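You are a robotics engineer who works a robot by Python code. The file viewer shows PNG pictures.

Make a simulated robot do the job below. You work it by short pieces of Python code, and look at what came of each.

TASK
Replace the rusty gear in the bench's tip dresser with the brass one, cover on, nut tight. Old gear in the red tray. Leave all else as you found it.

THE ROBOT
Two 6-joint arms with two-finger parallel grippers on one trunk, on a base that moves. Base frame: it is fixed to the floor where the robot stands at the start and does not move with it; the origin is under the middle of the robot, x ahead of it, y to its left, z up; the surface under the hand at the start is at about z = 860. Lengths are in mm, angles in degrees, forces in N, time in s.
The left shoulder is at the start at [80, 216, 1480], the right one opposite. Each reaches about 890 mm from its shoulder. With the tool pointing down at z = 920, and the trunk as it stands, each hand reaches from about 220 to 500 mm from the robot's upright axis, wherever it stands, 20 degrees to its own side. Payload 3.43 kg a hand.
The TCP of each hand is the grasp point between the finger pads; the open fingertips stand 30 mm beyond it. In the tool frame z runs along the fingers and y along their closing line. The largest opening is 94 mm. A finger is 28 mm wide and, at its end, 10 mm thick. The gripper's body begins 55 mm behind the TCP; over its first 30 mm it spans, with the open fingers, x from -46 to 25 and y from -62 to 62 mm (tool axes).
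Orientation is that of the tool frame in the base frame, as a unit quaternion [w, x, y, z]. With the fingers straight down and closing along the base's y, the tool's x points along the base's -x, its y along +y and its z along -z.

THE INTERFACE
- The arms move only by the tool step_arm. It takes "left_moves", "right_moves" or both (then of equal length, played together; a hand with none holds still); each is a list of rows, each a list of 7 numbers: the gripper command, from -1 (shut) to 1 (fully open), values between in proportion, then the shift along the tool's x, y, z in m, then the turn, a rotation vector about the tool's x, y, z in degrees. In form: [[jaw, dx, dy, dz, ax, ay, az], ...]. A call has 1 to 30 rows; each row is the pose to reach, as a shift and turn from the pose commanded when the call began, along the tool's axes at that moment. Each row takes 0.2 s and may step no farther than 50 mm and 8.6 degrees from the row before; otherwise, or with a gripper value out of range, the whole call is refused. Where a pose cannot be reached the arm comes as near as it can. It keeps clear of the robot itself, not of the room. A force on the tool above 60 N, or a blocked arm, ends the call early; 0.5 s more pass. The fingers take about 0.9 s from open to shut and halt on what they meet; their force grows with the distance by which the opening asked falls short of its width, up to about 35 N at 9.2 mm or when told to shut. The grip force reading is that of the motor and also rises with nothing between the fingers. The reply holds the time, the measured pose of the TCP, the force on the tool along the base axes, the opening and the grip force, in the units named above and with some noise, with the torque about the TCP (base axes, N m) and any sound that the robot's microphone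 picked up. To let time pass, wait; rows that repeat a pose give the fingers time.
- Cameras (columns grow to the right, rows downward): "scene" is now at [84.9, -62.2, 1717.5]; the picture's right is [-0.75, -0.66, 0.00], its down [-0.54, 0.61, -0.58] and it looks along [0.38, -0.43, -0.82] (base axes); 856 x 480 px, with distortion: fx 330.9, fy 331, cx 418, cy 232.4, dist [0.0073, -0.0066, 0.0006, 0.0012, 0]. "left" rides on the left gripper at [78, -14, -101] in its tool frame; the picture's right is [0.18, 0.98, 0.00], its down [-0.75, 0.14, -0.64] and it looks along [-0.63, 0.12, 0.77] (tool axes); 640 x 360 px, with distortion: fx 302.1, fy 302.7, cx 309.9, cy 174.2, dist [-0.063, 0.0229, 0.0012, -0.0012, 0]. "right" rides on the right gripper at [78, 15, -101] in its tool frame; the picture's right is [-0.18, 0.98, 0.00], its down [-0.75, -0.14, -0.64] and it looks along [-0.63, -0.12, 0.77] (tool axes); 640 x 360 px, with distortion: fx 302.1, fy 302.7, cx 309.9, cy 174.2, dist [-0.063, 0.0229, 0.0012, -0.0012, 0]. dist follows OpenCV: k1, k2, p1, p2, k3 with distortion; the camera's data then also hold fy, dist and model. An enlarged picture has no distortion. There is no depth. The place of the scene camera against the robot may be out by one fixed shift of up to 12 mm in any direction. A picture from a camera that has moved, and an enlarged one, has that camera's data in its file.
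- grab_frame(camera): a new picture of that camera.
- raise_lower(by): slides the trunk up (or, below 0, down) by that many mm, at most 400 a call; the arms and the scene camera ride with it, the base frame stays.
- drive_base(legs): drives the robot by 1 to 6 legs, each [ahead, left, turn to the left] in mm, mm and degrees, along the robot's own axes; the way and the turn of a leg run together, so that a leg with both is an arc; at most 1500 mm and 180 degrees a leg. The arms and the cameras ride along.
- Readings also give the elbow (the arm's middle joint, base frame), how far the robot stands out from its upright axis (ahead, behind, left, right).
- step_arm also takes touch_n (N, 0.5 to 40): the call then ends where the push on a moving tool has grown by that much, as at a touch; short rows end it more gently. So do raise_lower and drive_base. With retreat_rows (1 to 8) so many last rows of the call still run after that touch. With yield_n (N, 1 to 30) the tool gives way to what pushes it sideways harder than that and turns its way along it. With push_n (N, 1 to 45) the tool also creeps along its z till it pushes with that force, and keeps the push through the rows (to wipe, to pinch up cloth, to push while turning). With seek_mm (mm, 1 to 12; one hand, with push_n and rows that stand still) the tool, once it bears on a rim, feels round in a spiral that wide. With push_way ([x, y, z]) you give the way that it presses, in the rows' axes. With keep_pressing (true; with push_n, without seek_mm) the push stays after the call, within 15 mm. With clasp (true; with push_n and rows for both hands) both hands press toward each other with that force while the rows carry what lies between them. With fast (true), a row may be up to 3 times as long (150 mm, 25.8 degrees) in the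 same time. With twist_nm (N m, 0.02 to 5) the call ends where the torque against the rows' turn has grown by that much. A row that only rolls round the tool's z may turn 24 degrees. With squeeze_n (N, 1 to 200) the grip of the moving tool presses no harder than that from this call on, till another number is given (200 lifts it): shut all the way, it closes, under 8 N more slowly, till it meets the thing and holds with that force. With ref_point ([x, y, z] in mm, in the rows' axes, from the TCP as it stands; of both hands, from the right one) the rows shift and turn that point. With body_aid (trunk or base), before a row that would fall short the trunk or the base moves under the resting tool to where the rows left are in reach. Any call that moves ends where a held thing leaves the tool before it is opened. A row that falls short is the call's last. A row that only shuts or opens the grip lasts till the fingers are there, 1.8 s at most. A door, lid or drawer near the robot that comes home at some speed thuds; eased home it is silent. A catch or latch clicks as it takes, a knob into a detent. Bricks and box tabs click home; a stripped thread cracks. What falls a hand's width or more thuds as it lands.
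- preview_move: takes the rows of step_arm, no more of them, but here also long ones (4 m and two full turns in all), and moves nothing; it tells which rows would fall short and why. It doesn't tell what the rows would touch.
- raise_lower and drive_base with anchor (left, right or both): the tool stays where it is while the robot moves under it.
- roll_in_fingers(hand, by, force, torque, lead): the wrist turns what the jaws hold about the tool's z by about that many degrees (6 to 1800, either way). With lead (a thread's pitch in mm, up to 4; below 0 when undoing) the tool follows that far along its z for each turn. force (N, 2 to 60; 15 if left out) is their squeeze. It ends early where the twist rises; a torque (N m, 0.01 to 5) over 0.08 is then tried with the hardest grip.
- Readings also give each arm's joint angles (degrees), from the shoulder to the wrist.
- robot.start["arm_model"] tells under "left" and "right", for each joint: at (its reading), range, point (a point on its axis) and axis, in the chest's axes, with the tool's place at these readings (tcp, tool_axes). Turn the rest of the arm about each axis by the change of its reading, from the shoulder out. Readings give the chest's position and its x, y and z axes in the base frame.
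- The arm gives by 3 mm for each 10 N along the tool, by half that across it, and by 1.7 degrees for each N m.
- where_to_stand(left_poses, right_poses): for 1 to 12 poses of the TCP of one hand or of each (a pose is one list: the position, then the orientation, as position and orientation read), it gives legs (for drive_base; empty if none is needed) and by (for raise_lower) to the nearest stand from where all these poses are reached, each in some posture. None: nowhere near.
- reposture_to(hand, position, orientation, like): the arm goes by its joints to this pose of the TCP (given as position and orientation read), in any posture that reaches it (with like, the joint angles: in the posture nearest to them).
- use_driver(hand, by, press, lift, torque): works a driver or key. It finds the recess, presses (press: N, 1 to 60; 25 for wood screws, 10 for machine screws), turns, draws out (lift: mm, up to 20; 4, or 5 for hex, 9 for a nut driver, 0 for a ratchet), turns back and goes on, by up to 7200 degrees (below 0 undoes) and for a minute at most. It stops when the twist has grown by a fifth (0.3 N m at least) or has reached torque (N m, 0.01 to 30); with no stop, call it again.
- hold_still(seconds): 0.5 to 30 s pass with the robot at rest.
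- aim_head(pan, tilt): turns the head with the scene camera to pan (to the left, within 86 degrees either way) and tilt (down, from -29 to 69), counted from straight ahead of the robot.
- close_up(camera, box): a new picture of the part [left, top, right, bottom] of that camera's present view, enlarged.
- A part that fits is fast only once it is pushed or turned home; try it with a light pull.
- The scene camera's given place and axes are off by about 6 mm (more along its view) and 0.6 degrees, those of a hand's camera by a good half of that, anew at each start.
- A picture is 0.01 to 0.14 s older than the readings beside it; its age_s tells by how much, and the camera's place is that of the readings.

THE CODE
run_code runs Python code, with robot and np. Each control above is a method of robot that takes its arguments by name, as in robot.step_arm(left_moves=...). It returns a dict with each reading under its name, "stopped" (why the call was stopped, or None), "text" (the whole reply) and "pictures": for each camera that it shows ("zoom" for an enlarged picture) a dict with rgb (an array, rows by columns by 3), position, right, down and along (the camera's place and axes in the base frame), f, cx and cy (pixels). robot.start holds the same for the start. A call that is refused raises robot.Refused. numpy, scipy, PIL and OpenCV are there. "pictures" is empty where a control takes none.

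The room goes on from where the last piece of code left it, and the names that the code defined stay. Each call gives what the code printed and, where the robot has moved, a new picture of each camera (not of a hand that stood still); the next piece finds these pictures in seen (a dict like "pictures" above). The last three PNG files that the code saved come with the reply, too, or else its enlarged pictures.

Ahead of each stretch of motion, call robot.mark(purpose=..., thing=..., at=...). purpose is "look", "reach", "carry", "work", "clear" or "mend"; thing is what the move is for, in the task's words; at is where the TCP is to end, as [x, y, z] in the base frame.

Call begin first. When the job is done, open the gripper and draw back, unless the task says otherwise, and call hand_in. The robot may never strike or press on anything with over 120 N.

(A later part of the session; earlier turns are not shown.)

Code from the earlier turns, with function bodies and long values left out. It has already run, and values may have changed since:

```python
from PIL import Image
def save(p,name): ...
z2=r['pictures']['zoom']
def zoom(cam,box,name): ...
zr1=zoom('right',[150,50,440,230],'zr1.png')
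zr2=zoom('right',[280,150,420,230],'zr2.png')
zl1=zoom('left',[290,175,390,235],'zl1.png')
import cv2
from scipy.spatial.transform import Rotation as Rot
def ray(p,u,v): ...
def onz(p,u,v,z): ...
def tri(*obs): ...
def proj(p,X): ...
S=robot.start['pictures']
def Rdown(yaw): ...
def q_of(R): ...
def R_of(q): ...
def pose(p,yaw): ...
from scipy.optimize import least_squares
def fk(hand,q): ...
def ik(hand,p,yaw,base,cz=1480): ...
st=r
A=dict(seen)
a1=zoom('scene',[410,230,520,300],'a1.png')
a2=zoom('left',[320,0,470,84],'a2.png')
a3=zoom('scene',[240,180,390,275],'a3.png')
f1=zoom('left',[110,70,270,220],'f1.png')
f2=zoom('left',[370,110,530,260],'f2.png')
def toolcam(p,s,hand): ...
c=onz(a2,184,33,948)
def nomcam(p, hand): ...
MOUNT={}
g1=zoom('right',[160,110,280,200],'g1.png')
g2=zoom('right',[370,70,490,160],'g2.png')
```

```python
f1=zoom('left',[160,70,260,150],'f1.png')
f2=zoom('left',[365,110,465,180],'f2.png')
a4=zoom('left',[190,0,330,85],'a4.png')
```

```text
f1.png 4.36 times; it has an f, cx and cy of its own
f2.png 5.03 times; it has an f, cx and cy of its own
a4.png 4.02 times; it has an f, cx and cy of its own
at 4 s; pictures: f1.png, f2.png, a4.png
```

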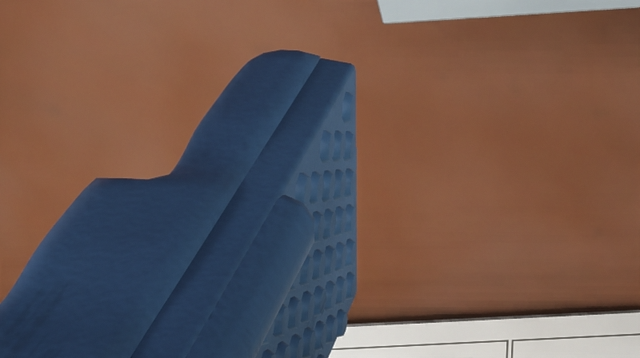

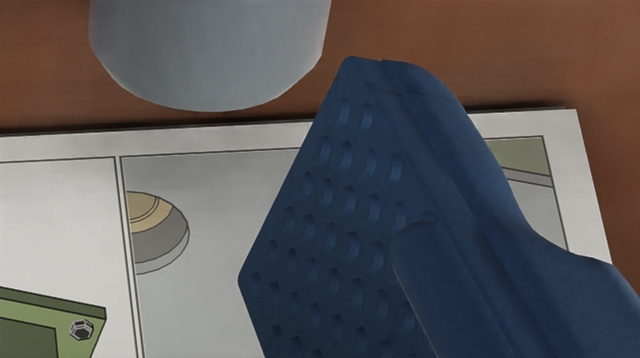

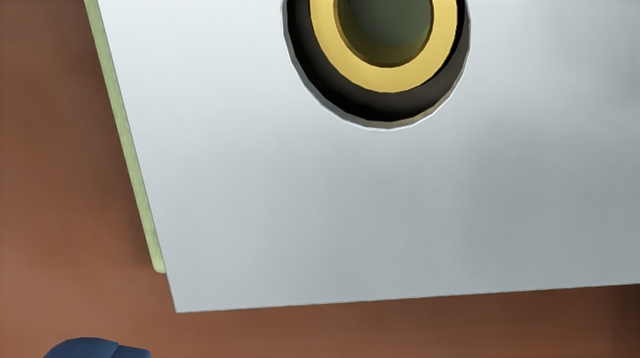

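```python
for h in('left','right'):
    t=toolcam(S[h],robot.start,h)
    MOUNT[h]={k:t[k] for k in('right','down','along')}
MOUNT['left']['position']=np.array([78,-14.3,-100.5]); MOUNT['right']['position']=np.array([78,15.,-100.5])
def corr(p,e):
    B=np.array([p['right'],p['down'],p['along']]).T
    q=dict(p); q['position']=p['position']+B@e[:3]
    B2=B@Rot.from_rotvec(np.radians(e[3:6])).as_matrix()
    q['right'],q['down'],q['along']=B2.T; return q
FO=[(nomcam(f1,'left'),'left',[14,-47,30],354,65),(nomcam(f1,'left'),'left',[-13.6,-47,30],356,296),
    (nomcam(f2,'left'),'left',[14,47,30],347,57),(nomcam(f2,'left'),'left',[-13.6,47,30],238,280),
    (nomcam(g1,'right'),'right',[14,-47,30],292,40),(nomcam(g1,'right'),'right',[-13.6,-47,30],367,209),
    (nomcam(g2,'right'),'right',[14,47,30],223,65),(nomcam(g2,'right'),'right',[-13.6,47,30],221,266)]
OB=[(a2,'left','stud',184,33),(zr2,'right','stud',154,230),(a1,'scene','stud',391,180),(z2,'scene','stud',434,171),
    (zl1,'left','hub',325,231),(a3,'scene','hub',180,354),
    (zr1,'right','cNR',61,140),(a1,'scene','cNR',711,278),
    (zr1,'right','boltNR',75,64),(a1,'scene','boltNR',715,338),(A['right'],'right','boltNR',587,91),
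    (a4,'left','cFR',176,312),(a1,'scene','cFR',634,47),
    (a2,'left','cFL',550,257),(z2,'scene','cFL',265,195),
    (z2,'scene','cNL',357,328),(a1,'scene','cNL',202,362),
    (z2,'scene','dowN',346,290),(zr2,'right','dowN',593,74),
    (z2,'scene','dowF',290,210),(a2,'left','dowF',555,165),
    (z2,'scene','hNL',375,241),(zr2,'right','hNL',456,153),(a1,'scene','hNL',271,254),
    (z2,'scene','hNR',395,232),(zr2,'right','hNR',391,149),(a1,'scene','hNR',301,250),
    (z2,'scene','hFL',336,185),(a2,'left','hFL',455,146),
    (z2,'scene','hFR',355,177),(a2,'left','hFR',392,150),
    (z2,'scene','boltNL',348,396),(a1,'scene','boltNL',171,430)]
def bundle(verbose=True):
    global E,PT
    names=sorted({o[2] for o in OB}); cams=['left','right','scene']
    keys=sorted({tuple(np.round(o[0]['position'],1)) for o in OB})
    x0=np.r_[np.zeros(18),np.concatenate([tri(*[(o[0],o[3],o[4]) for o in OB if o[2]==n])[0] for n in names]),np.zeros(3*len(keys))]
    sig={'left':[2.5,2.5,5,.3,.3,.3],'right':[2.5,2.5,5,.3,.3,.3],'scene':[7,7,10,.5,.5,.5]}
    def f(x):
        e={c:x[6*i:6*i+6] for i,c in enumerate(cams)}; P=dict(zip(names,x[18:18+3*len(names)].reshape(-1,3)))
        D=dict(zip(keys,x[18+3*len(names):].reshape(-1,3)))
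        res=[e[c]/sig[c] for c in cams]+[D[k]/(2 if k[2]>1500 else .6) for k in keys]
        for p,c,X,u,v in FO: res.append((proj(corr(p,e[c]),X)[0]-[u,v])/3)
        for p,c,n,u,v in OB: res.append((proj(corr(p,e[c]),P[n]+D[tuple(np.round(p['position'],1))])[0]-[u,v])/1.5)
        return np.concatenate(res)
    s=least_squares(f,x0); x=s.x
    E={c:x[6*i:6*i+6] for i,c in enumerate(cams)}; PT=dict(zip(names,x[18:18+3*len(names)].reshape(-1,3)))
    sd=np.sqrt(np.diag(np.linalg.inv(s.jac.T@s.jac)))
    if verbose:
        print('cost',s.cost,E)
        for i,n in enumerate(names): print(n,PT[n],sd[18+3*i:21+3*i])
bundle()
```

```text
cost 10.707744903330044 {'left': array([-3.95, -1.5 ,  7.05, -0.09,  0.01, -0.3 ]), 'right': array([-0.85,  0.44,  0.1 ,  0.05, -0.13,  0.11]), 'scene': array([ 2.73,  2.47,  9.27, -0.01,  0.21,  0.14])}
boltNL [ 447.62 -360.65  869.53] [2.38 1.71 6.29]
boltNR [ 386.8  -569.95  866.46] [1.01 1.19 1.77]
cFL [ 543.92 -401.11  924.79] [1.33 0.82 1.84]
cFR [ 487.46 -583.36  928.8 ] [2.76 3.89 8.65]
cNL [ 447.89 -372.12  926.16] [2.31 1.7  5.7 ]
cNR [ 393.44 -556.03  925.78] [1.74 2.5  4.19]
dowF [ 523.74 -400.82  929.85] [1.21 0.81 1.83]
dowN [ 465.88 -383.94  930.66] [1.36 0.76 1.94]
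hFL [ 508.16 -422.11  944.62] [1.13 0.72 1.89]
hFR [ 504.95 -432.64  944.43] [1.13 0.68 1.98]
hNL [ 468.17 -409.9   943.42] [1.19 0.62 1.69]
hNR [ 464.51 -420.66  944.03] [1.2  0.59 1.71]
hub [747.81 -16.36 889.85] [9.45 3.42 9.63]
stud [ 473.74 -462.97  946.27] [0.89 0.55 1.41]
at 4 s; pictures: none, as the robot has not moved
```

```python
from scipy.interpolate import PchipInterpolator
from scipy.spatial.transform import Slerp
def jaw(mm): return float(np.clip(mm/47-1,-1,1))
CMD={h:[np.array(st[h+'_position']),R_of(st[h+'_orientation']),1.0] for h in('left','right')}
def sync(h,s=None):
    s=s or st; CMD[h][0]=np.array(s[h+'_position'],float); CMD[h][1]=R_of(s[h+'_orientation'])
def yaw_of(R):
    x=-R.as_matrix()[:,0]; return float(np.degrees(np.arctan2(x[1],x[0])))
def smooth_path(pts,rad):
    pts=[np.array(p,float) for p in pts]; out=[pts[0]]
    for a,b,c in zip(pts,pts[1:],pts[2:]):
        r1=min(rad,np.linalg.norm(b-a)/2); r2=min(rad,np.linalg.norm(c-b)/2)
        p=b+(a-b)/np.linalg.norm(a-b)*r1; q=b+(c-b)/np.linalg.norm(c-b)*r2
        out+=[(1-t)**2*p+2*t*(1-t)*b+t*t*q for t in np.linspace(0,1,12)]
    out.append(pts[-1]); out=np.array(out)
    s=np.r_[0,np.cumsum(np.linalg.norm(np.diff(out,axis=0),axis=1)+1e-9)]
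    return out,s
def plan(h,pts,R=None,j=None,n=8,rad=40,rot=(0,1),jw=(0,1),lin=False):
    P0,R0,j0=CMD[h]; R=R0 if R is None else R; j=j0 if j is None else j
    path,s=smooth_path([P0]+list(pts),rad); rv=(R0.inv()*R).as_rotvec(degrees=True); rows=[]
    for i in range(1,n+1):
        t=i/n; u=t if lin else 0.25*t+0.75*(3*t*t-2*t**3)
        P=np.array([np.interp(u*s[-1],s,path[:,k]) for k in range(3)])
        ur=np.clip((u-rot[0])/(rot[1]-rot[0]),0,1); uj=np.clip((t-jw[0])/(jw[1]-jw[0]),0,1)
        rows.append([float(j0+(j-j0)*uj)]+(R0.inv().apply(P-P0)/1000).tolist()+(rv*ur).tolist())
    return rows,[np.array(pts[-1],float),R,j]
def show(r,hs=('left','right')):
    for h in hs:
        R=R_of(r[h+'_orientation'])
        print(h,r[h+'_position'],'yaw %.1f'%yaw_of(R),'tilt',np.degrees(R.as_matrix()[:2,2]),'F',r[h+'_contact_force'],'T',r[h+'_torque'],'open',r[h+'_opening'],'gf',r[h+'_gripper_force'])
    ex={k:v for k,v in r.items() if k not in robot.start and k!='pictures'}
    print('  t',r['time_s'],'stopped',r['stopped'],ex)
def go(left=None,right=None,**kw):
    global st
    a={}
    if left: a['left_moves']=left[0]
    if right: a['right_moves']=right[0]
    st=robot.step_arm(**a,**kw)
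    for h,p in(('left',left),('right',right)):
        if p:
            CMD[h]=list(p[1])
            if st['stopped'] or any(k in kw for k in('push_n','yield_n')): sync(h)
    show(st,[h for h,p in(('left',left),('right',right)) if p]); return st
robot.mark(purpose='reach',thing='nut',at=[473.7,-463,962])
go(left=plan('left',[[473.7,-463,992]],Rdown(-17),jaw(46),n=7));
b1=zoom('left',[230,30,430,170],'b1.png')
```

```text
left [475.7, -462.6, 991.3] yaw -16.7 tilt [-0.21  0.15] F [-0.2, -0.3, -0.4] T [-0.01, 0.01, -0.01] open 46.5 gf 0.0
  t 6.0 stopped None {"left joints allow a turn about the tool's z of": [220.0, -120.0]}
b1.png 2.50 times; it has an f, cx and cy of its own
at 6 s; pictures: scene, left, b1.png
```

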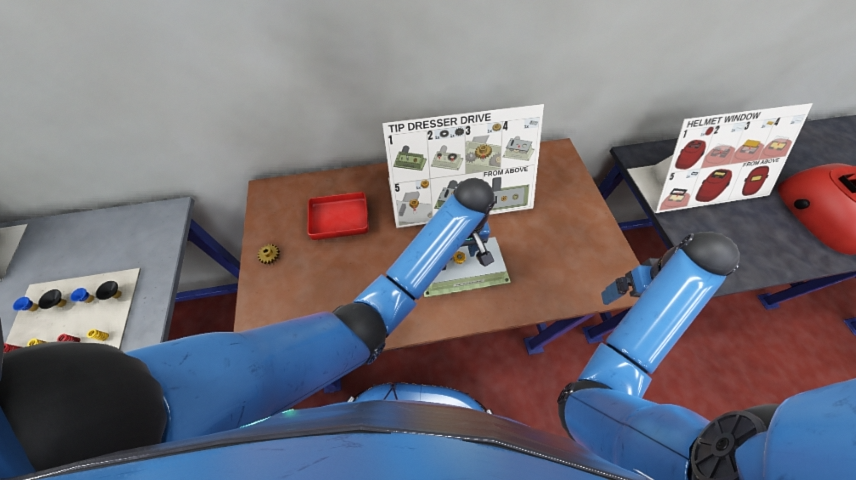

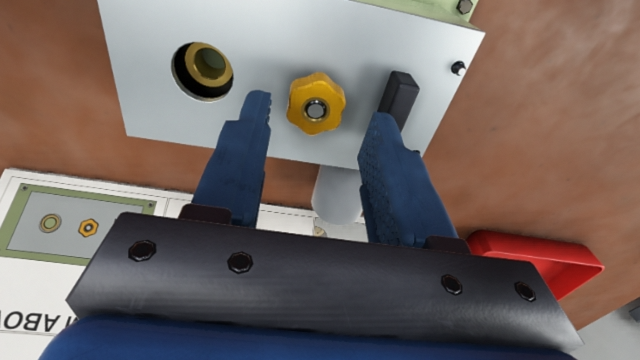

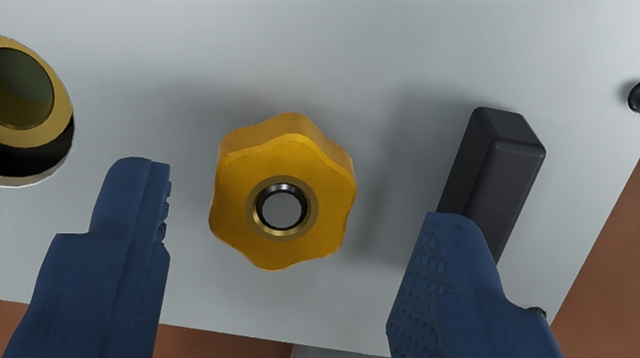

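```python
B=dict(seen)
b2=zoom('left',[380,15,500,105],'b2.png')
b3=zoom('left',[280,70,350,140],'b3.png')
print(toolcam(B['left'],st,'left')['position'])
def tcp_from_cam(p,h):
    Bw=np.array([p['right'],p['down'],p['along']]).T; m=MOUNT[h]; Bt=np.array([m['right'],m['down'],m['along']]).T
    R=Rot.from_matrix(Bw@Bt.T); return p['position']-R.apply(m['position']),R
P,R=tcp_from_cam(B['left'],'left'); print(P,yaw_of(R),np.degrees(R.as_matrix()[:2,2]))
print(st['text'])
for n in('cNL','dowN','hNL','hNR'): print(n,proj(corr(b2,E['left']),PT[n]))
print(proj(corr(b3,E['left']),PT['stud']))
```

```text
b2.png 3.75 times; it has an f, cx and cy of its own
b3.png 5.06 times; it has an f, cx and cy of its own
[  80.6   -15.53 -100.58]
[ 472.84 -463.14  991.39] -16.729851755764766 [-0.21  0.12]
time_s: 6.0
left_position: [475.7, -462.6, 991.3]
left_orientation: [-0.002, 0.145, 0.989, 0.001]
left_contact_force: [-0.2, -0.3, -0.4]
left_torque: [-0.01, 0.01, -0.01]
left_opening: 46.5
left_gripper_force: 0.0
left_joint angles: [-35.6, 23.4, 0.0, 79.4, 0.0, -103.0, 50.0]
left_elbow: [350.8, -168.2, 1162.5]
right_position: [197.3, -734.4, 1013.0]
right_orientation: [-0.001, 0.269, 0.963, 0.001]
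right_contact_force: [0.0, -0.5, -1.2]
right_torque: [-0.01, 0.02, -0.03]
right_opening: 94.0
right_gripper_force: 0.0
right_joint angles: [37.2, 6.7, 0.0, 106.9, 0.0, -113.6, -37.2]
right_elbow: [84.9, -450.4, 1123.0]
left joints allow a turn about the tool's z of: [220.0, -120.0]
trunk travel left (down, up): [-812.0, 28.0]
robot x, y, heading: [96.3, -153.7, -31.1]
stands out: [537.0, 387.0, 335.0, 510.0]
chest position: [99.6, -150.9, 1481.0]
chest axes: [[0.8551, -0.5184, -0.0002], [0.5184, 0.8551, 0.0001], [0.0001, -0.0002, 1.0]]
head pan, tilt: [4.9, 60.0]
cNL [[511.4   82.75]]
dowN [[401.59 238.72]]
hNL [[235.54 311.83]]
hNR [[157.28 295.77]]
[[329.77 229.68]]
at 6 s; pictures: b2.png, b3.png
```

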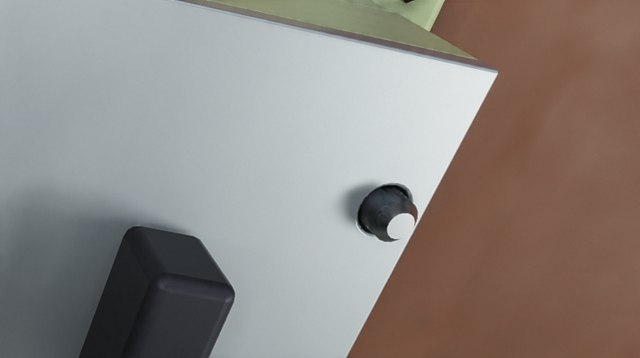

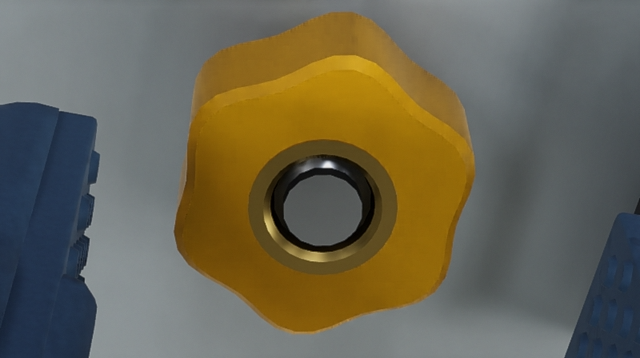

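```python
def fkw(s,h):
    P,R,_=fk(h,s[h+'_joint angles']); C=np.array(s['chest axes']).T
    return C@P+s['chest position']
print(fkw(st,'left'))
OB+=[(b3,'left','stud',323,210),(b2,'left','cNL',497,73),(b2,'left','dowN',401,226),(b2,'left','hNL',234,294),(b2,'left','hNR',157,281),(B['left'],'left','cFR',127,135.5)]
FO+=[(nomcam(b3,'left'),'left',[14,-23.25,30],96,119),(nomcam(b3,'left'),'left',[14,23.25,30],617,213)]
bundle()
```

```text
[ 474.46 -462.69  992.55]
cost 17.353798927484426 {'left': array([-3.58, -1.43,  7.23, -0.03, -0.09, -0.39]), 'right': array([-0.78,  0.82,  0.17,  0.22, -0.16,  0.11]), 'scene': array([ 3.38,  3.12,  9.72, -0.01,  0.21,  0.18])}
boltNL [ 447.08 -360.97  868.68] [2.23 1.61 6.03]
boltNR [ 385.87 -569.86  866.49] [0.91 1.09 1.72]
cFL [ 543.22 -401.4   924.19] [1.18 0.71 1.73]
cFR [ 487.46 -584.68  926.05] [1.23 1.55 3.1 ]
cNL [ 448.18 -372.89  923.79] [0.71 0.68 1.25]
cNR [ 392.5  -555.84  925.92] [1.64 2.39 4.15]
dowF [ 523.05 -401.1   929.27] [1.07 0.69 1.71]
dowN [ 465.25 -384.02  930.19] [0.82 0.65 1.28]
hFL [ 507.51 -422.35  944.08] [1.   0.61 1.76]
hFR [ 504.3  -432.87  943.88] [0.99 0.58 1.84]
hNL [ 466.87 -410.11  943.41] [0.78 0.51 1.17]
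hNR [ 463.55 -420.69  944.  ] [0.77 0.48 1.19]
hub [746.59 -17.13 890.45] [8.72 3.15 9.09]
stud [ 473.07 -463.22  945.6 ] [0.74 0.42 1.17]
at 6 s; pictures: none, as the robot has not moved
```

```python
SX=np.array([473.8,-463.1])
go(left=plan('left',[[*SX,963]],None,jaw(40),n=4));
b4=zoom('left',[250,80,390,200],'b4.png'); print(tcp_from_cam(b4,'left')[0],fkw(st,'left'))
robot.mark(purpose='work',thing='nut',at=[*SX,965])
st=robot.roll_in_fingers(hand='left',by=-360,force=20,torque=1.2,lead=-1.5)
print(st['text']); sync('left')
b5=zoom('left',[250,80,390,200],'b5.png'); print(tcp_from_cam(b5,'left')[0],fkw(st,'left'))
```

```text
left [473.8, -462.0, 962.3] yaw -16.8 tilt [0.26 0.19] F [-0.6, -0.7, 0.2] T [-0.03, -0.01, -0.01] open 40.3 gf 0.0
  t 7.3 stopped None {"left joints allow a turn about the tool's z of": [220.0, -120.0]}
b4.png 2.96 times; it has an f, cx and cy of its own
[ 473.99 -464.26  961.39] [ 473.74 -462.8   962.63]
time_s: 26.3
left_position: [473.8, -463.4, 964.3]
left_orientation: [0.001, 0.147, 0.989, -0.005]
left_contact_force: [-0.6, 0.7, 0.1]
left_mean force: [-0.65, 0.63, -2.59]
left_torque: [-0.02, -0.01, 0.02]
left_opening: 48.1
left_gripper_force: 0.1
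left_joint angles: [-35.7, 22.7, 0.0, 75.4, 0.0, -97.7, 50.1]
left_elbow: [348.2, -169.2, 1160.0]
right_position: [197.3, -734.4, 1012.9]
right_orientation: [-0.001, 0.269, 0.963, 0.001]
right_contact_force: [-0.2, 0.3, -0.5]
right_mean force: [-0.2, 0.19, 0.07]
right_torque: [-0.01, 0.0, -0.01]
right_opening: 94.0
right_gripper_force: 0.0
right_joint angles: [37.2, 6.6, 0.0, 106.9, 0.0, -113.5, -37.2]
right_elbow: [84.9, -450.4, 1123.0]
trunk travel left (down, up): [-812.0, 28.0]
robot x, y, heading: [96.3, -153.7, -31.1]
stands out: [535.0, 387.0, 335.0, 510.0]
chest position: [99.4, -150.9, 1481.0]
chest axes: [[0.8551, -0.5184, -0.0001], [0.5184, 0.8551, 0.0001], [0.0, -0.0001, 1.0]]
head pan, tilt: [4.9, 60.0]
fingers rolled: -360.0
strokes: 4
b5.png 2.96 times; it has an f, cx and cy of its own
[ 472.92 -463.28  963.58] [ 473.51 -463.08  964.3 ]
at 26 s; pictures: scene, left, b4.png, b5.png
```

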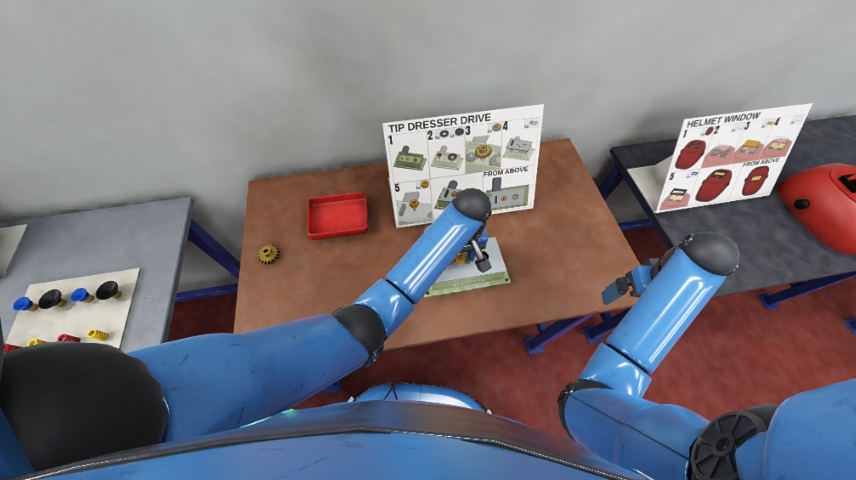

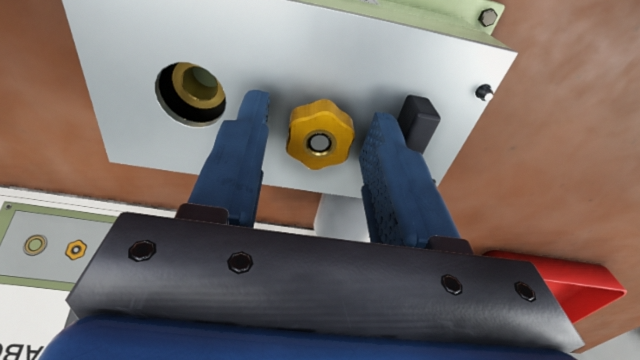

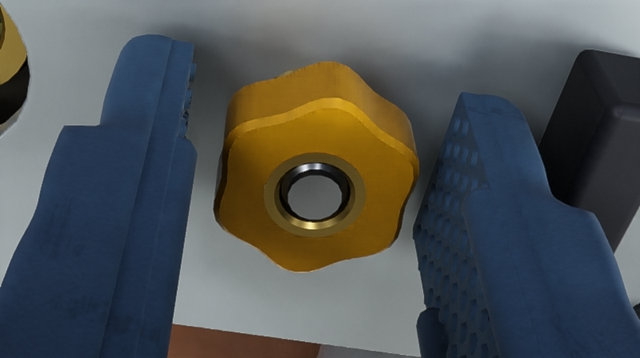

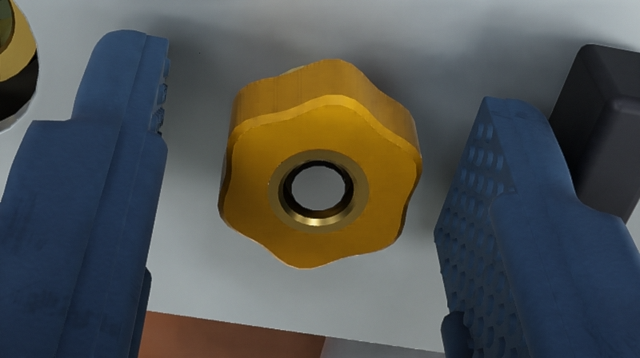

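```python
st=robot.roll_in_fingers(hand='left',by=-1800,force=15,lead=-1.5)
show(st,['left']); sync('left')
b6=zoom('left',[250,80,390,200],'b6.png'); print(tcp_from_cam(b6,'left')[0],fkw(st,'left'))
for p in(b4,b5,b6): print(p['f'],p['cx'],p['cy'])
```

```text
left [472.1, -463.0, 971.7] yaw 82.9 tilt [0.44 0.54] F [-0.8, 1.6, -0.5] T [0.01, 0.02, 0.0] open 31.1 gf 13.2
  t 75.3 stopped it has come off its thread and is still held {'fingers rolled': -1180.0, 'strokes': 8}
b6.png 2.96 times; it has an f, cx and cy of its own
[ 472.61 -462.88  972.93] [ 473.14 -463.23  974.15]
894.6 289.3 281.7
894.6 289.3 281.7
894.6 289.3 281.7
at 75 s; pictures: scene, left, b6.png
```

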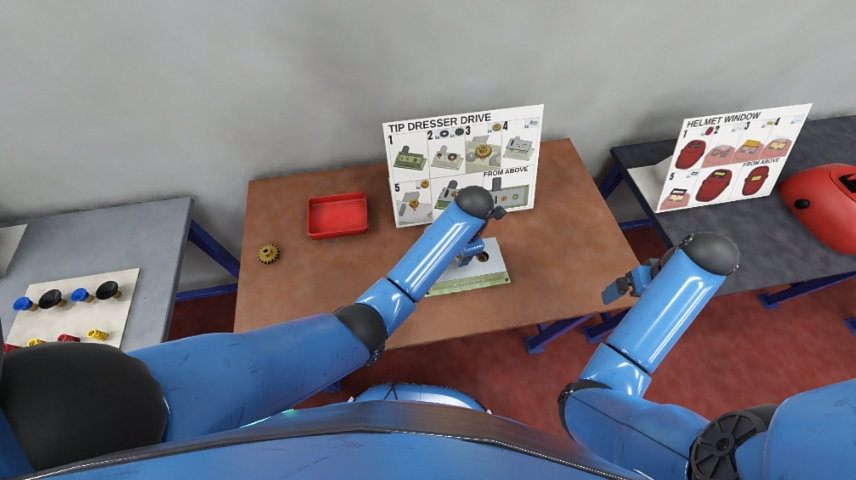

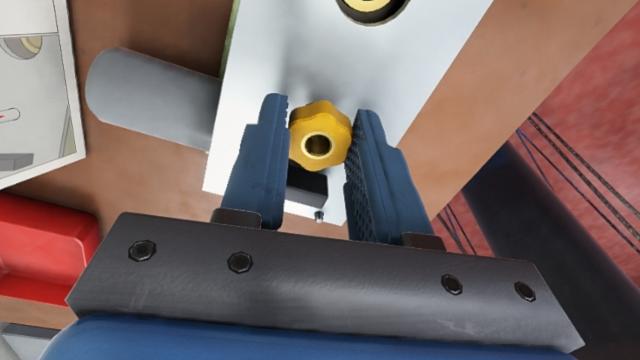

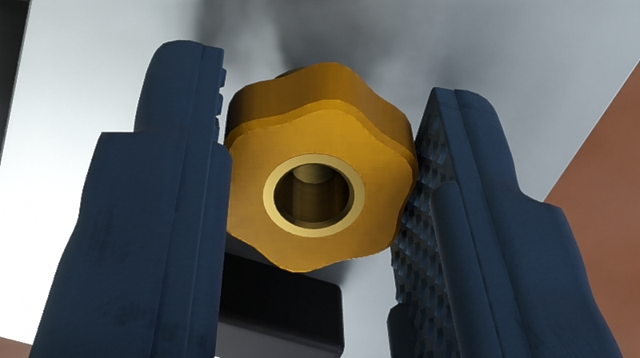

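```python
CMD['left'][0]=np.array([473.2,-463.1,973.5]); CMD['left'][2]=-1.0
HC=np.mean([PT[n] for n in('hFL','hFR','hNL','hNR')],0); print(HC)
NUT=np.array([520.,-225.])
robot.mark(purpose='carry',thing='nut',at=[*NUT,899])
pl=plan('left',[[473.4,-463.1,1020],[*NUT,1020],[*NUT,908]],Rdown(10),-1,n=19,rad=60,rot=(.07,.9))
pr=plan('right',[[HC[0],HC[1],1013],[HC[0],HC[1],990]],Rdown(-17),jaw(32),n=15,rad=30)
pr=([[1,0,0,0,0,0,0]]*4+pr[0],pr[1])
print(np.array(pl[0])[:5]*[1,1e3,1e3,1e3,1,1,1])
print(robot.preview_move(left_moves=pl[0],right_moves=pr[0])['text'])
```

```text
[ 485.56 -421.51  943.84]
[[ -1.    -0.08  -0.08  -7.02   0.     0.     0.  ]
 [ -1.    -0.2   -0.19 -18.12   0.     0.     0.  ]
 [ -1.    -3.27  -0.55 -32.15   0.     0.02   1.73]
 [ -1.   -18.08  -1.68 -41.43   0.     0.06   6.01]
 [ -1.   -38.14  -3.13 -45.05   0.01   0.11  10.92]]
every row is in reach
at 75 s; pictures: scene
```

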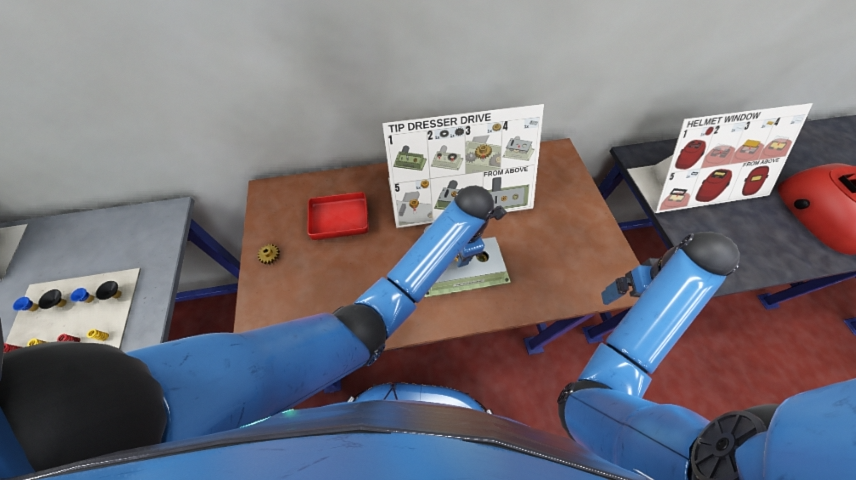

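```python
go(left=pl,right=pr)
go(left=plan('left',[[*NUT,894]],None,-1,n=7,lin=True),touch_n=3)
print(fkw(st,'left'))
c1=zoom('left',[250,80,390,200],'c1.png'); print(tcp_from_cam(c1,'left')[0])
c2=zoom('right',[230,50,410,170],'c2.png'); print(tcp_from_cam(c2,'right')[0],fkw(st,'right'))
```

```text
left [519.9, -224.6, 907.4] yaw 9.9 tilt [-0.12  0.1 ] F [-1.2, 0.7, -0.4] T [0.0, -0.03, 0.02] open 31.0 gf 33.3
right [485.8, -419.9, 989.8] yaw -17.1 tilt [-0.16 -0.32] F [0.7, -1.1, 0.2] T [0.0, 0.0, -0.02] open 32.1 gf 0.1
  t 79.6 stopped None {"left joints allow a turn about the tool's z of": [220.0, -120.0], "right joints allow a turn about the tool's z of": [160.0, -180.0]}
left [519.1, -222.4, 895.6] yaw 9.9 tilt [-0.24  0.09] F [-0.1, -0.2, 0.9] T [0.03, 0.01, 0.02] open 31.0 gf 33.5
  t 81.6 stopped stopped in row 7 (left hand): the force on the tool changed by as much as was asked; the commanded pose now lies on the row's line, as far along as the tool got {"left joints allow a turn about the tool's z of": [220.0, -120.0], 'stopped in row 7 (left hand)': "the force on the tool changed by as much as was asked; the commanded pose now lies on the row's line, as far along as the tool got"}
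[ 519.66 -223.22  895.94]
c1.png 2.96 times; it has an f, cx and cy of its own
[ 519.28 -224.31  894.67]
c2.png 2.93 times; it has an f, cx and cy of its own
[ 486.24 -421.86  989.67] [ 485.96 -421.44  990.05]
at 82 s; pictures: scene, right, left, c1.png, c2.png
```

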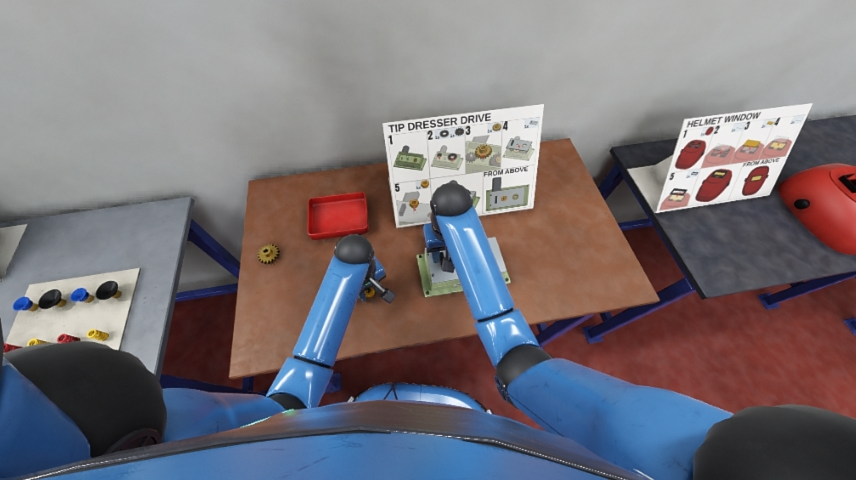

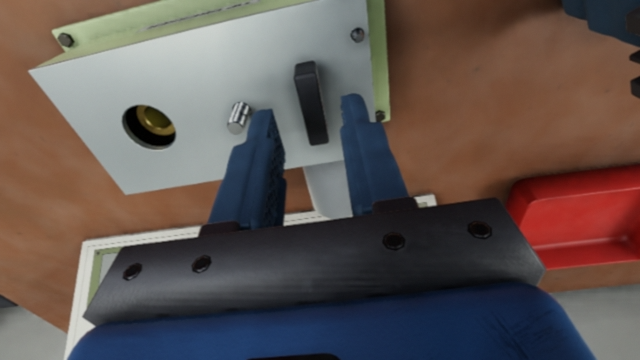

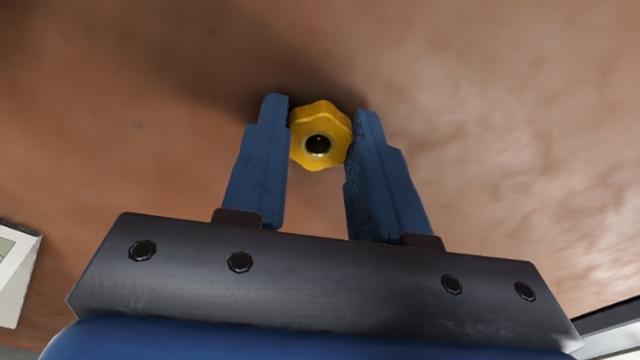

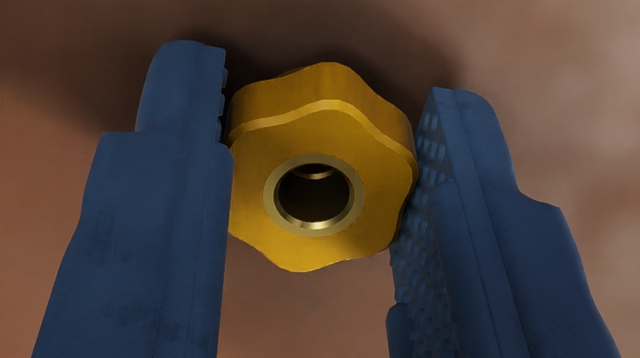

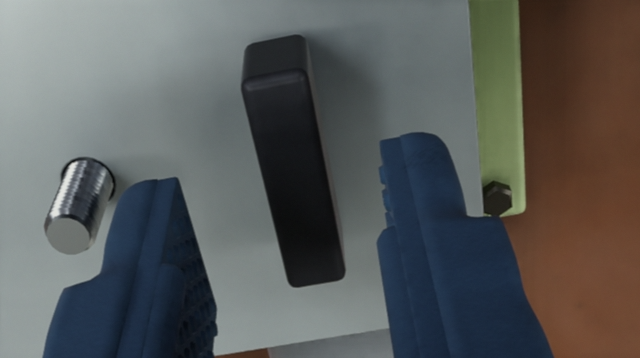

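```python
C=dict(seen); NUTPOSE=(np.array([519.6,-223.7,895.5]),10)
OB+=[(c2,'right','stud',68,236),(c2,'right','hNL',306,73),(c2,'right','hNR',243,84),(c2,'right','hFL',345,279),(c2,'right','hFR',289,287),(b4,'left','stud',315,198),(b5,'left','stud',319,189),(C['right'],'right','cNR',28.5,70.5),(C['right'],'right','cFR',125,194),(C['right'],'right','dowN',357,37)]
bundle()
HC=np.mean([PT[n] for n in('hFL','hFR','hNL','hNR')],0); print(HC)
for a,b in(('cNR','cNL'),('cFR','cFL'),('cNL','cFL'),('cNR','cFR'),('dowN','dowF'),('hNL','hFL')):
    d=PT[b]-PT[a]; print(a,b,np.linalg.norm(d),np.degrees(np.arctan2(d[1],d[0])))
```

```text
cost 23.147067240591696 {'left': array([-3.7 , -1.55,  7.24, -0.08, -0.05, -0.38]), 'right': array([-0.84,  0.64,  0.11,  0.15, -0.15,  0.14]), 'scene': array([ 2.44,  2.28,  9.51, -0.05,  0.25,  0.16])}
boltNL [ 447.45 -360.88  868.46] [2.17 1.55 5.95]
boltNR [ 386.18 -569.87  866.49] [0.84 0.99 1.68]
cFL [ 543.55 -401.26  924.09] [1.04 0.59 1.6 ]
cFR [ 487.7  -584.49  926.35] [0.9  1.17 2.08]
cNL [ 448.56 -372.75  923.8 ] [0.57 0.53 1.11]
cNR [ 393.29 -556.56  924.79] [0.67 1.02 1.59]
dowF [ 523.36 -400.97  929.17] [0.93 0.57 1.57]
dowN [ 465.46 -384.04  930.51] [0.65 0.47 1.08]
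hFL [ 507.94 -422.14  943.61] [0.78 0.38 1.17]
hFR [ 504.57 -432.79  943.63] [0.75 0.37 1.16]
hNL [ 467.41 -409.97  943.28] [0.58 0.35 0.95]
hNR [ 464.17 -420.47  943.6 ] [0.56 0.33 0.95]
hub [746.6  -16.94 890.76] [8.03 2.95 8.47]
stud [ 473.24 -463.19  946.07] [0.58 0.3  0.91]
[ 486.02 -421.34  943.53]
cNR cNL 191.94371965085855 73.26682529635958
cFR cFL 191.5607748324631 73.04843170244804
cNL cFL 99.17806445056468 -16.707491094957504
cNR cFR 98.46085489091091 -16.477366540121324
dowN dowF 60.34125587065312 -16.297747016261205
hNL hFL 42.31859974389701 -16.726685411124613
at 82 s; pictures: none, as the robot has not moved
```

```python
def hold(h,n,j=None):
    j=CMD[h][2] if j is None else j
    return [[j,0,0,0,0,0,0] for _ in range(n)]
def then(p,n,j):
    return (p[0]+[[j]+p[0][-1][1:] for _ in range(n)],[p[1][0],p[1][1],j])
HP=np.array([485.7,-421.4,957.])
robot.mark(purpose='reach',thing='cover',at=HP.tolist())
CMD['left'][0]=NUTPOSE[0].copy(); CMD['left'][2]=jaw(46)
pl=plan('left',[[*NUTPOSE[0][:2],960]],None,None,n=5)
pl=([[jaw(w),0,0,0,0,0,0] for w in(26,34,42,46)]+pl[0],pl[1])
pr=then(then(plan('right',[HP],Rdown(-16.7),jaw(24),n=5),1,jaw(24)),3,-1)
go(left=pl,right=pr)
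print(fkw(st,'right'))
d1=zoom('right',[160,40,430,200],'d1.png')
d2=zoom('left',[260,40,370,130],'d2.png')
```

```text
left [518.8, -224.3, 959.9] yaw 9.9 tilt [-0.12  0.1 ] F [0.3, -0.2, -0.8] T [-0.02, -0.02, -0.02] open 45.8 gf 0.0
right [487.2, -421.0, 957.4] yaw -16.7 tilt [-0.13 -0.1 ] F [1.0, 1.5, 2.2] T [-0.01, -0.02, -0.01] open 11.5 gf 35.0
  t 83.9 stopped None {"left joints allow a turn about the tool's z of": [220.0, -120.0], "right joints allow a turn about the tool's z of": [160.0, -180.0]}
[ 486.78 -420.91  958.13]
d1.png 2.19 times; it has an f, cx and cy of its own
d2.png 3.90 times; it has an f, cx and cy of its own
at 84 s; pictures: scene, right, left, d1.png, d2.png
```

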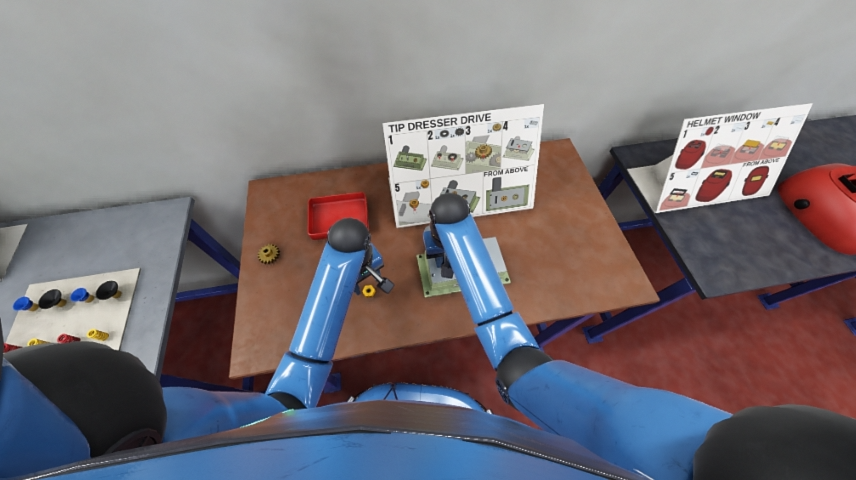

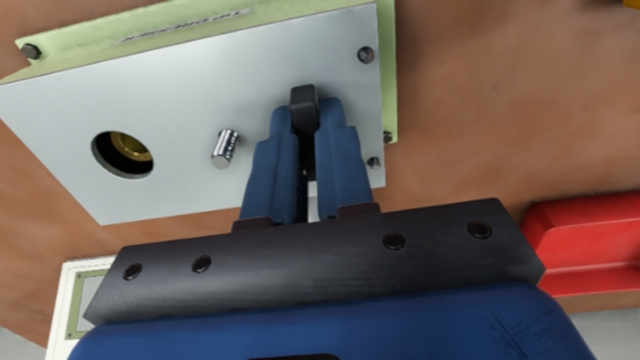

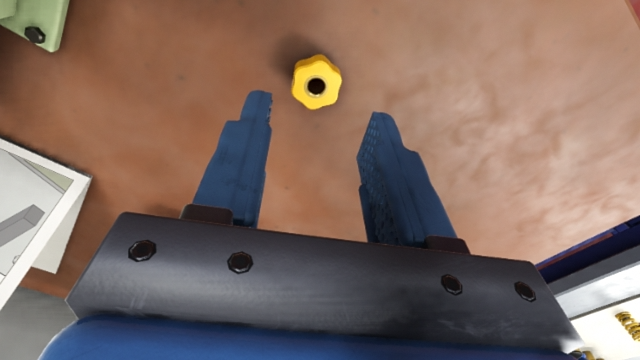

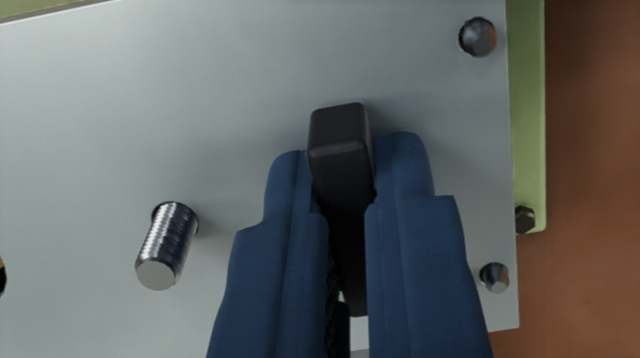

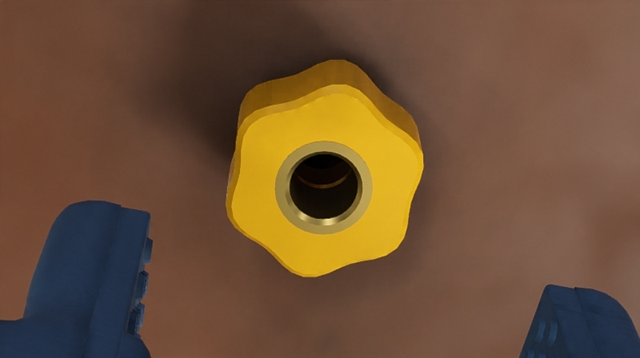

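```python
D=dict(seen); stD=st
HOLD=np.array([420,-640,1005.])
robot.mark(purpose='carry',thing='cover',at=HOLD.tolist())
go(right=plan('right',[HP+[0.4,0.3,42]],None,-1,n=9),touch_n=15)
print(fkw(st,'right'))
e1=zoom('right',[160,40,430,200],'e1.png')
```

```text
right [487.1, -420.1, 998.7] yaw -16.4 tilt [-0.23  0.03] F [-0.9, -0.7, -2.7] T [0.16, -0.06, -0.02] open 11.5 gf 35.0
  t 86.3 stopped None {"right joints allow a turn about the tool's z of": [160.0, -180.0]}
[ 487.39 -421.36  999.2 ]
e1.png 2.19 times; it has an f, cx and cy of its own
at 86 s; pictures: scene, right, e1.png
```

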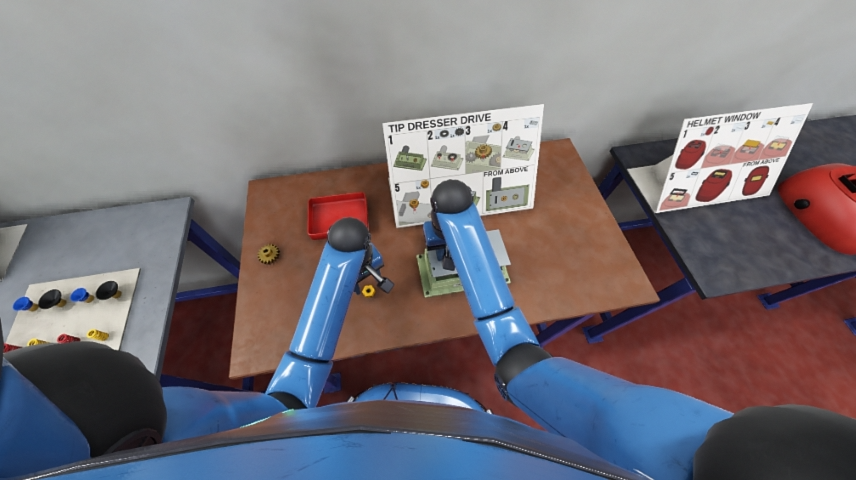

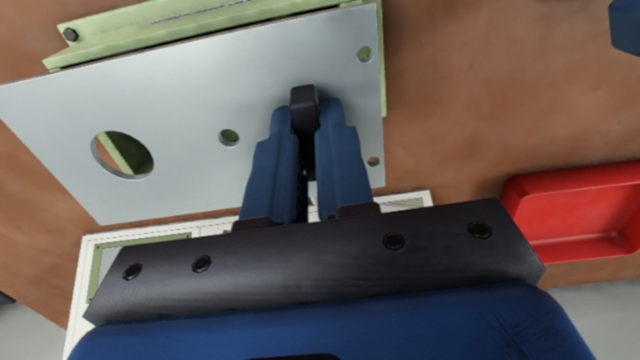

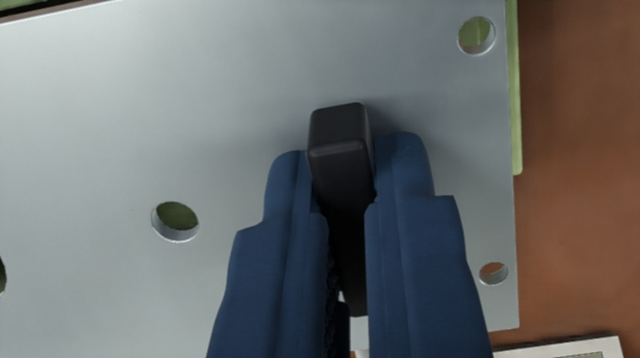

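```python
pr=then(plan('right',[HOLD],None,-1,n=10),3,-1)
pl=plan('left',[[*NUTPOSE[0][:2],995],[473.6,-463.1,995]],Rdown(-16.7),jaw(40),n=11,rad=40)
pl=(hold('left',2)+pl[0],pl[1])
go(left=pl,right=pr)
h1=zoom('left',[180,0,430,140],'h1.png')
h2=zoom('scene',[415,230,515,300],'h2.png')
h3=zoom('right',[500,60,640,200],'h3.png')
```

```text
left [474.6, -462.8, 995.7] yaw -16.6 tilt [ 0.34 -0.05] F [-0.3, 0.3, -0.8] T [0.01, 0.04, 0.0] open 39.8 gf 0.0
right [420.2, -640.5, 1005.9] yaw -16.4 tilt [-0.23  0.03] F [0.1, 0.2, -3.3] T [0.21, -0.07, -0.02] open 11.5 gf 35.2
  t 89.3 stopped None {"left joints allow a turn about the tool's z of": [220.0, -120.0], "right joints allow a turn about the tool's z of": [190.0, -150.0]}
h1.png 2.47 times; it has an f, cx and cy of its own
h2.png 6.85 times; it has an f, cx and cy of its own
h3.png 2.44 times; it has an f, cx and cy of its own
at 89 s; pictures: scene, right, left, h1.png, h2.png, h3.png
```

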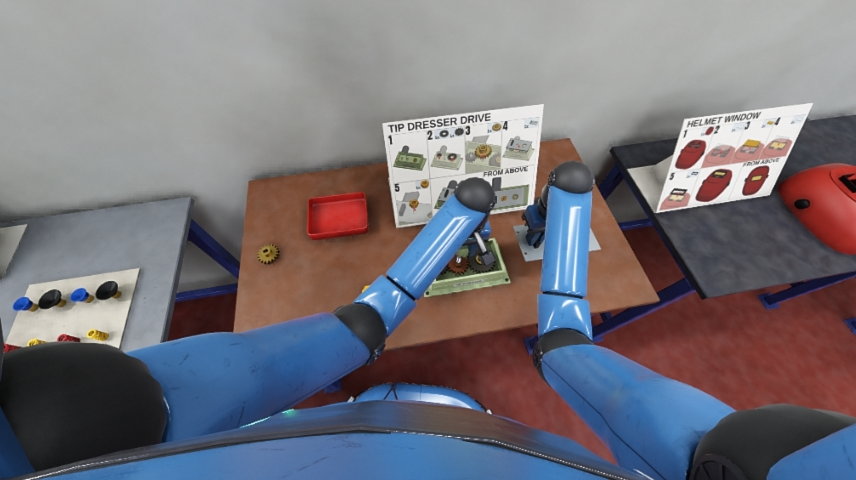

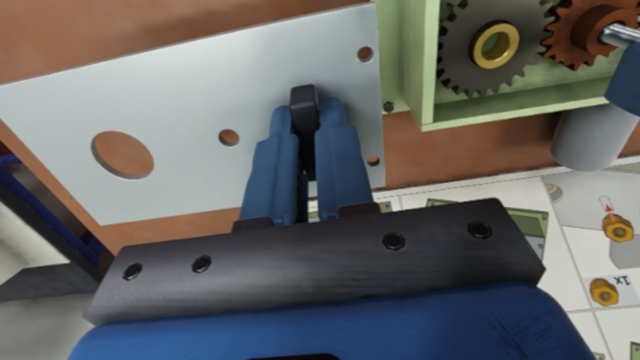

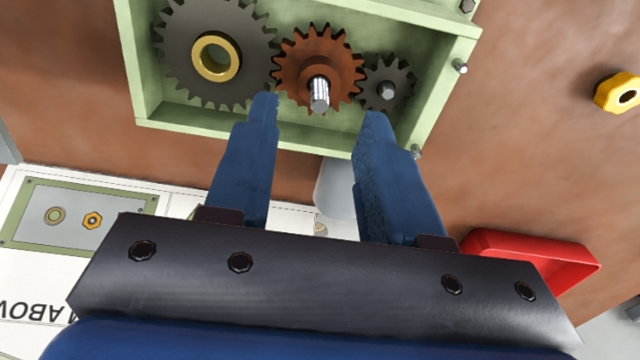

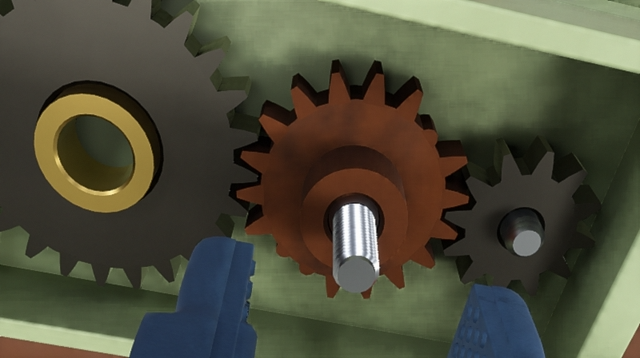

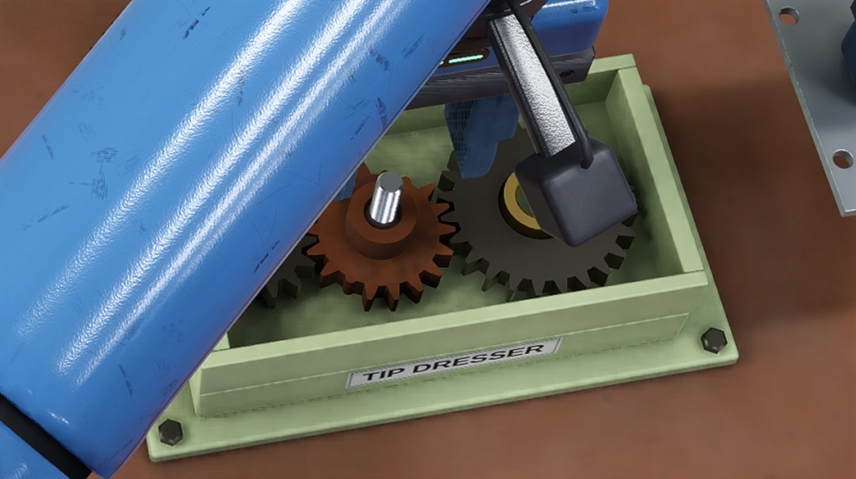

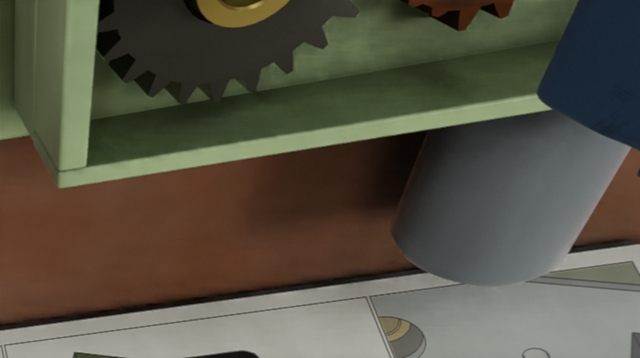

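```python
H=dict(seen); stH=st
h4=zoom('left',[255,10,425,125],'h4.png')
h5=zoom('right',[520,0,640,85],'h5.png')
YD=-16.7
av=np.array([np.cos(np.radians(YD)),np.sin(np.radians(YD)),0]); bv=np.array([-av[1],av[0],0])
def rect(p,cam,c,z,w=70,hh=45,s=6,grid=True):
    # top view: up = +a, left = +b
    q=corr(p,E[cam]); U,V=np.meshgrid(np.arange(-w*s,w*s)/s,np.arange(-hh*s,hh*s)/s)
    X=np.array([c[0],c[1],z])-V[...,None]*av-U[...,None]*bv
    uv=proj(q,X.reshape(-1,3)).reshape(*U.shape,2).astype(np.float32)
    im=cv2.remap(np.asarray(p['rgb']).astype(np.uint8),uv[...,0],uv[...,1],cv2.INTER_CUBIC)
    im=(255*(im/255.)**.7).astype(np.uint8)
    if grid:
        cv2.line(im,(w*s,0),(w*s,2*hh*s),(0,255,255),1); cv2.line(im,(0,hh*s),(2*w*s,hh*s),(0,255,255),1)
    return im
def onaxis(p,cam,u,v,c):
    o,d=ray(corr(p,E[cam]),u,v); t=((np.array(c[:2])-o[:2])@d[:2])/(d[:2]@d[:2]); return o+t*d
print(onaxis(h1,'left',356,274,PT['stud']),onaxis(h1,'left',355,218,PT['stud']),onaxis(h1,'left',355,186,PT['stud']))
print(tcp_from_cam(h1,'left')[0],fkw(st,'left'))
```

```text
h4.png 3.00 times; it has an f, cx and cy of its own
h5.png 3.95 times; it has an f, cx and cy of its own
[ 473.24 -463.11  944.21] [ 473.26 -462.8   915.46] [ 473.27 -462.44  895.22]
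[ 473.51 -464.72  995.84] [ 474.7  -463.35  995.67]
at 89 s; pictures: h4.png, h5.png
```

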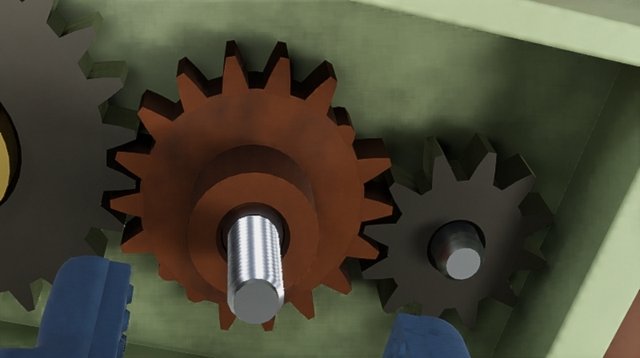

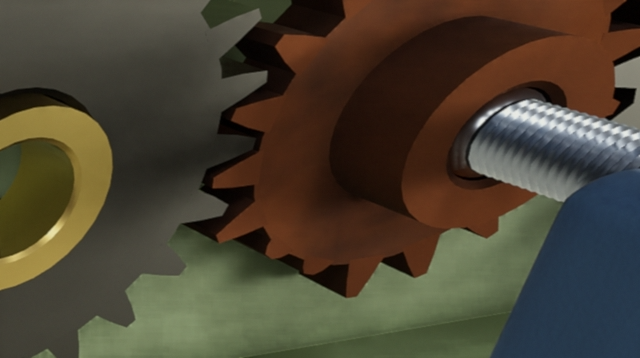

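```python
print(onaxis(h5,'right',508,133,PT['stud']),onaxis(h5,'right',430,112,PT['stud']))
Image.fromarray(rect(h1,'left',PT['stud'],897,w=100,hh=50,s=6)).save('r1.png')
Image.fromarray(np.hstack([rect(h4,'left',PT['stud'],916,w=25,hh=25,s=10),rect(h5,'right',PT['stud'],916,w=25,hh=25,s=10)])).save('r2.png')
Image.fromarray(rect(h5,'right',PT['stud'],897,w=60,hh=40,s=8)).save('r3.png')
```

```text
[ 473.81 -463.69  919.46] [ 474.15 -463.99  905.06]
at 89 s; pictures: r1.png, r2.png, r3.png
```

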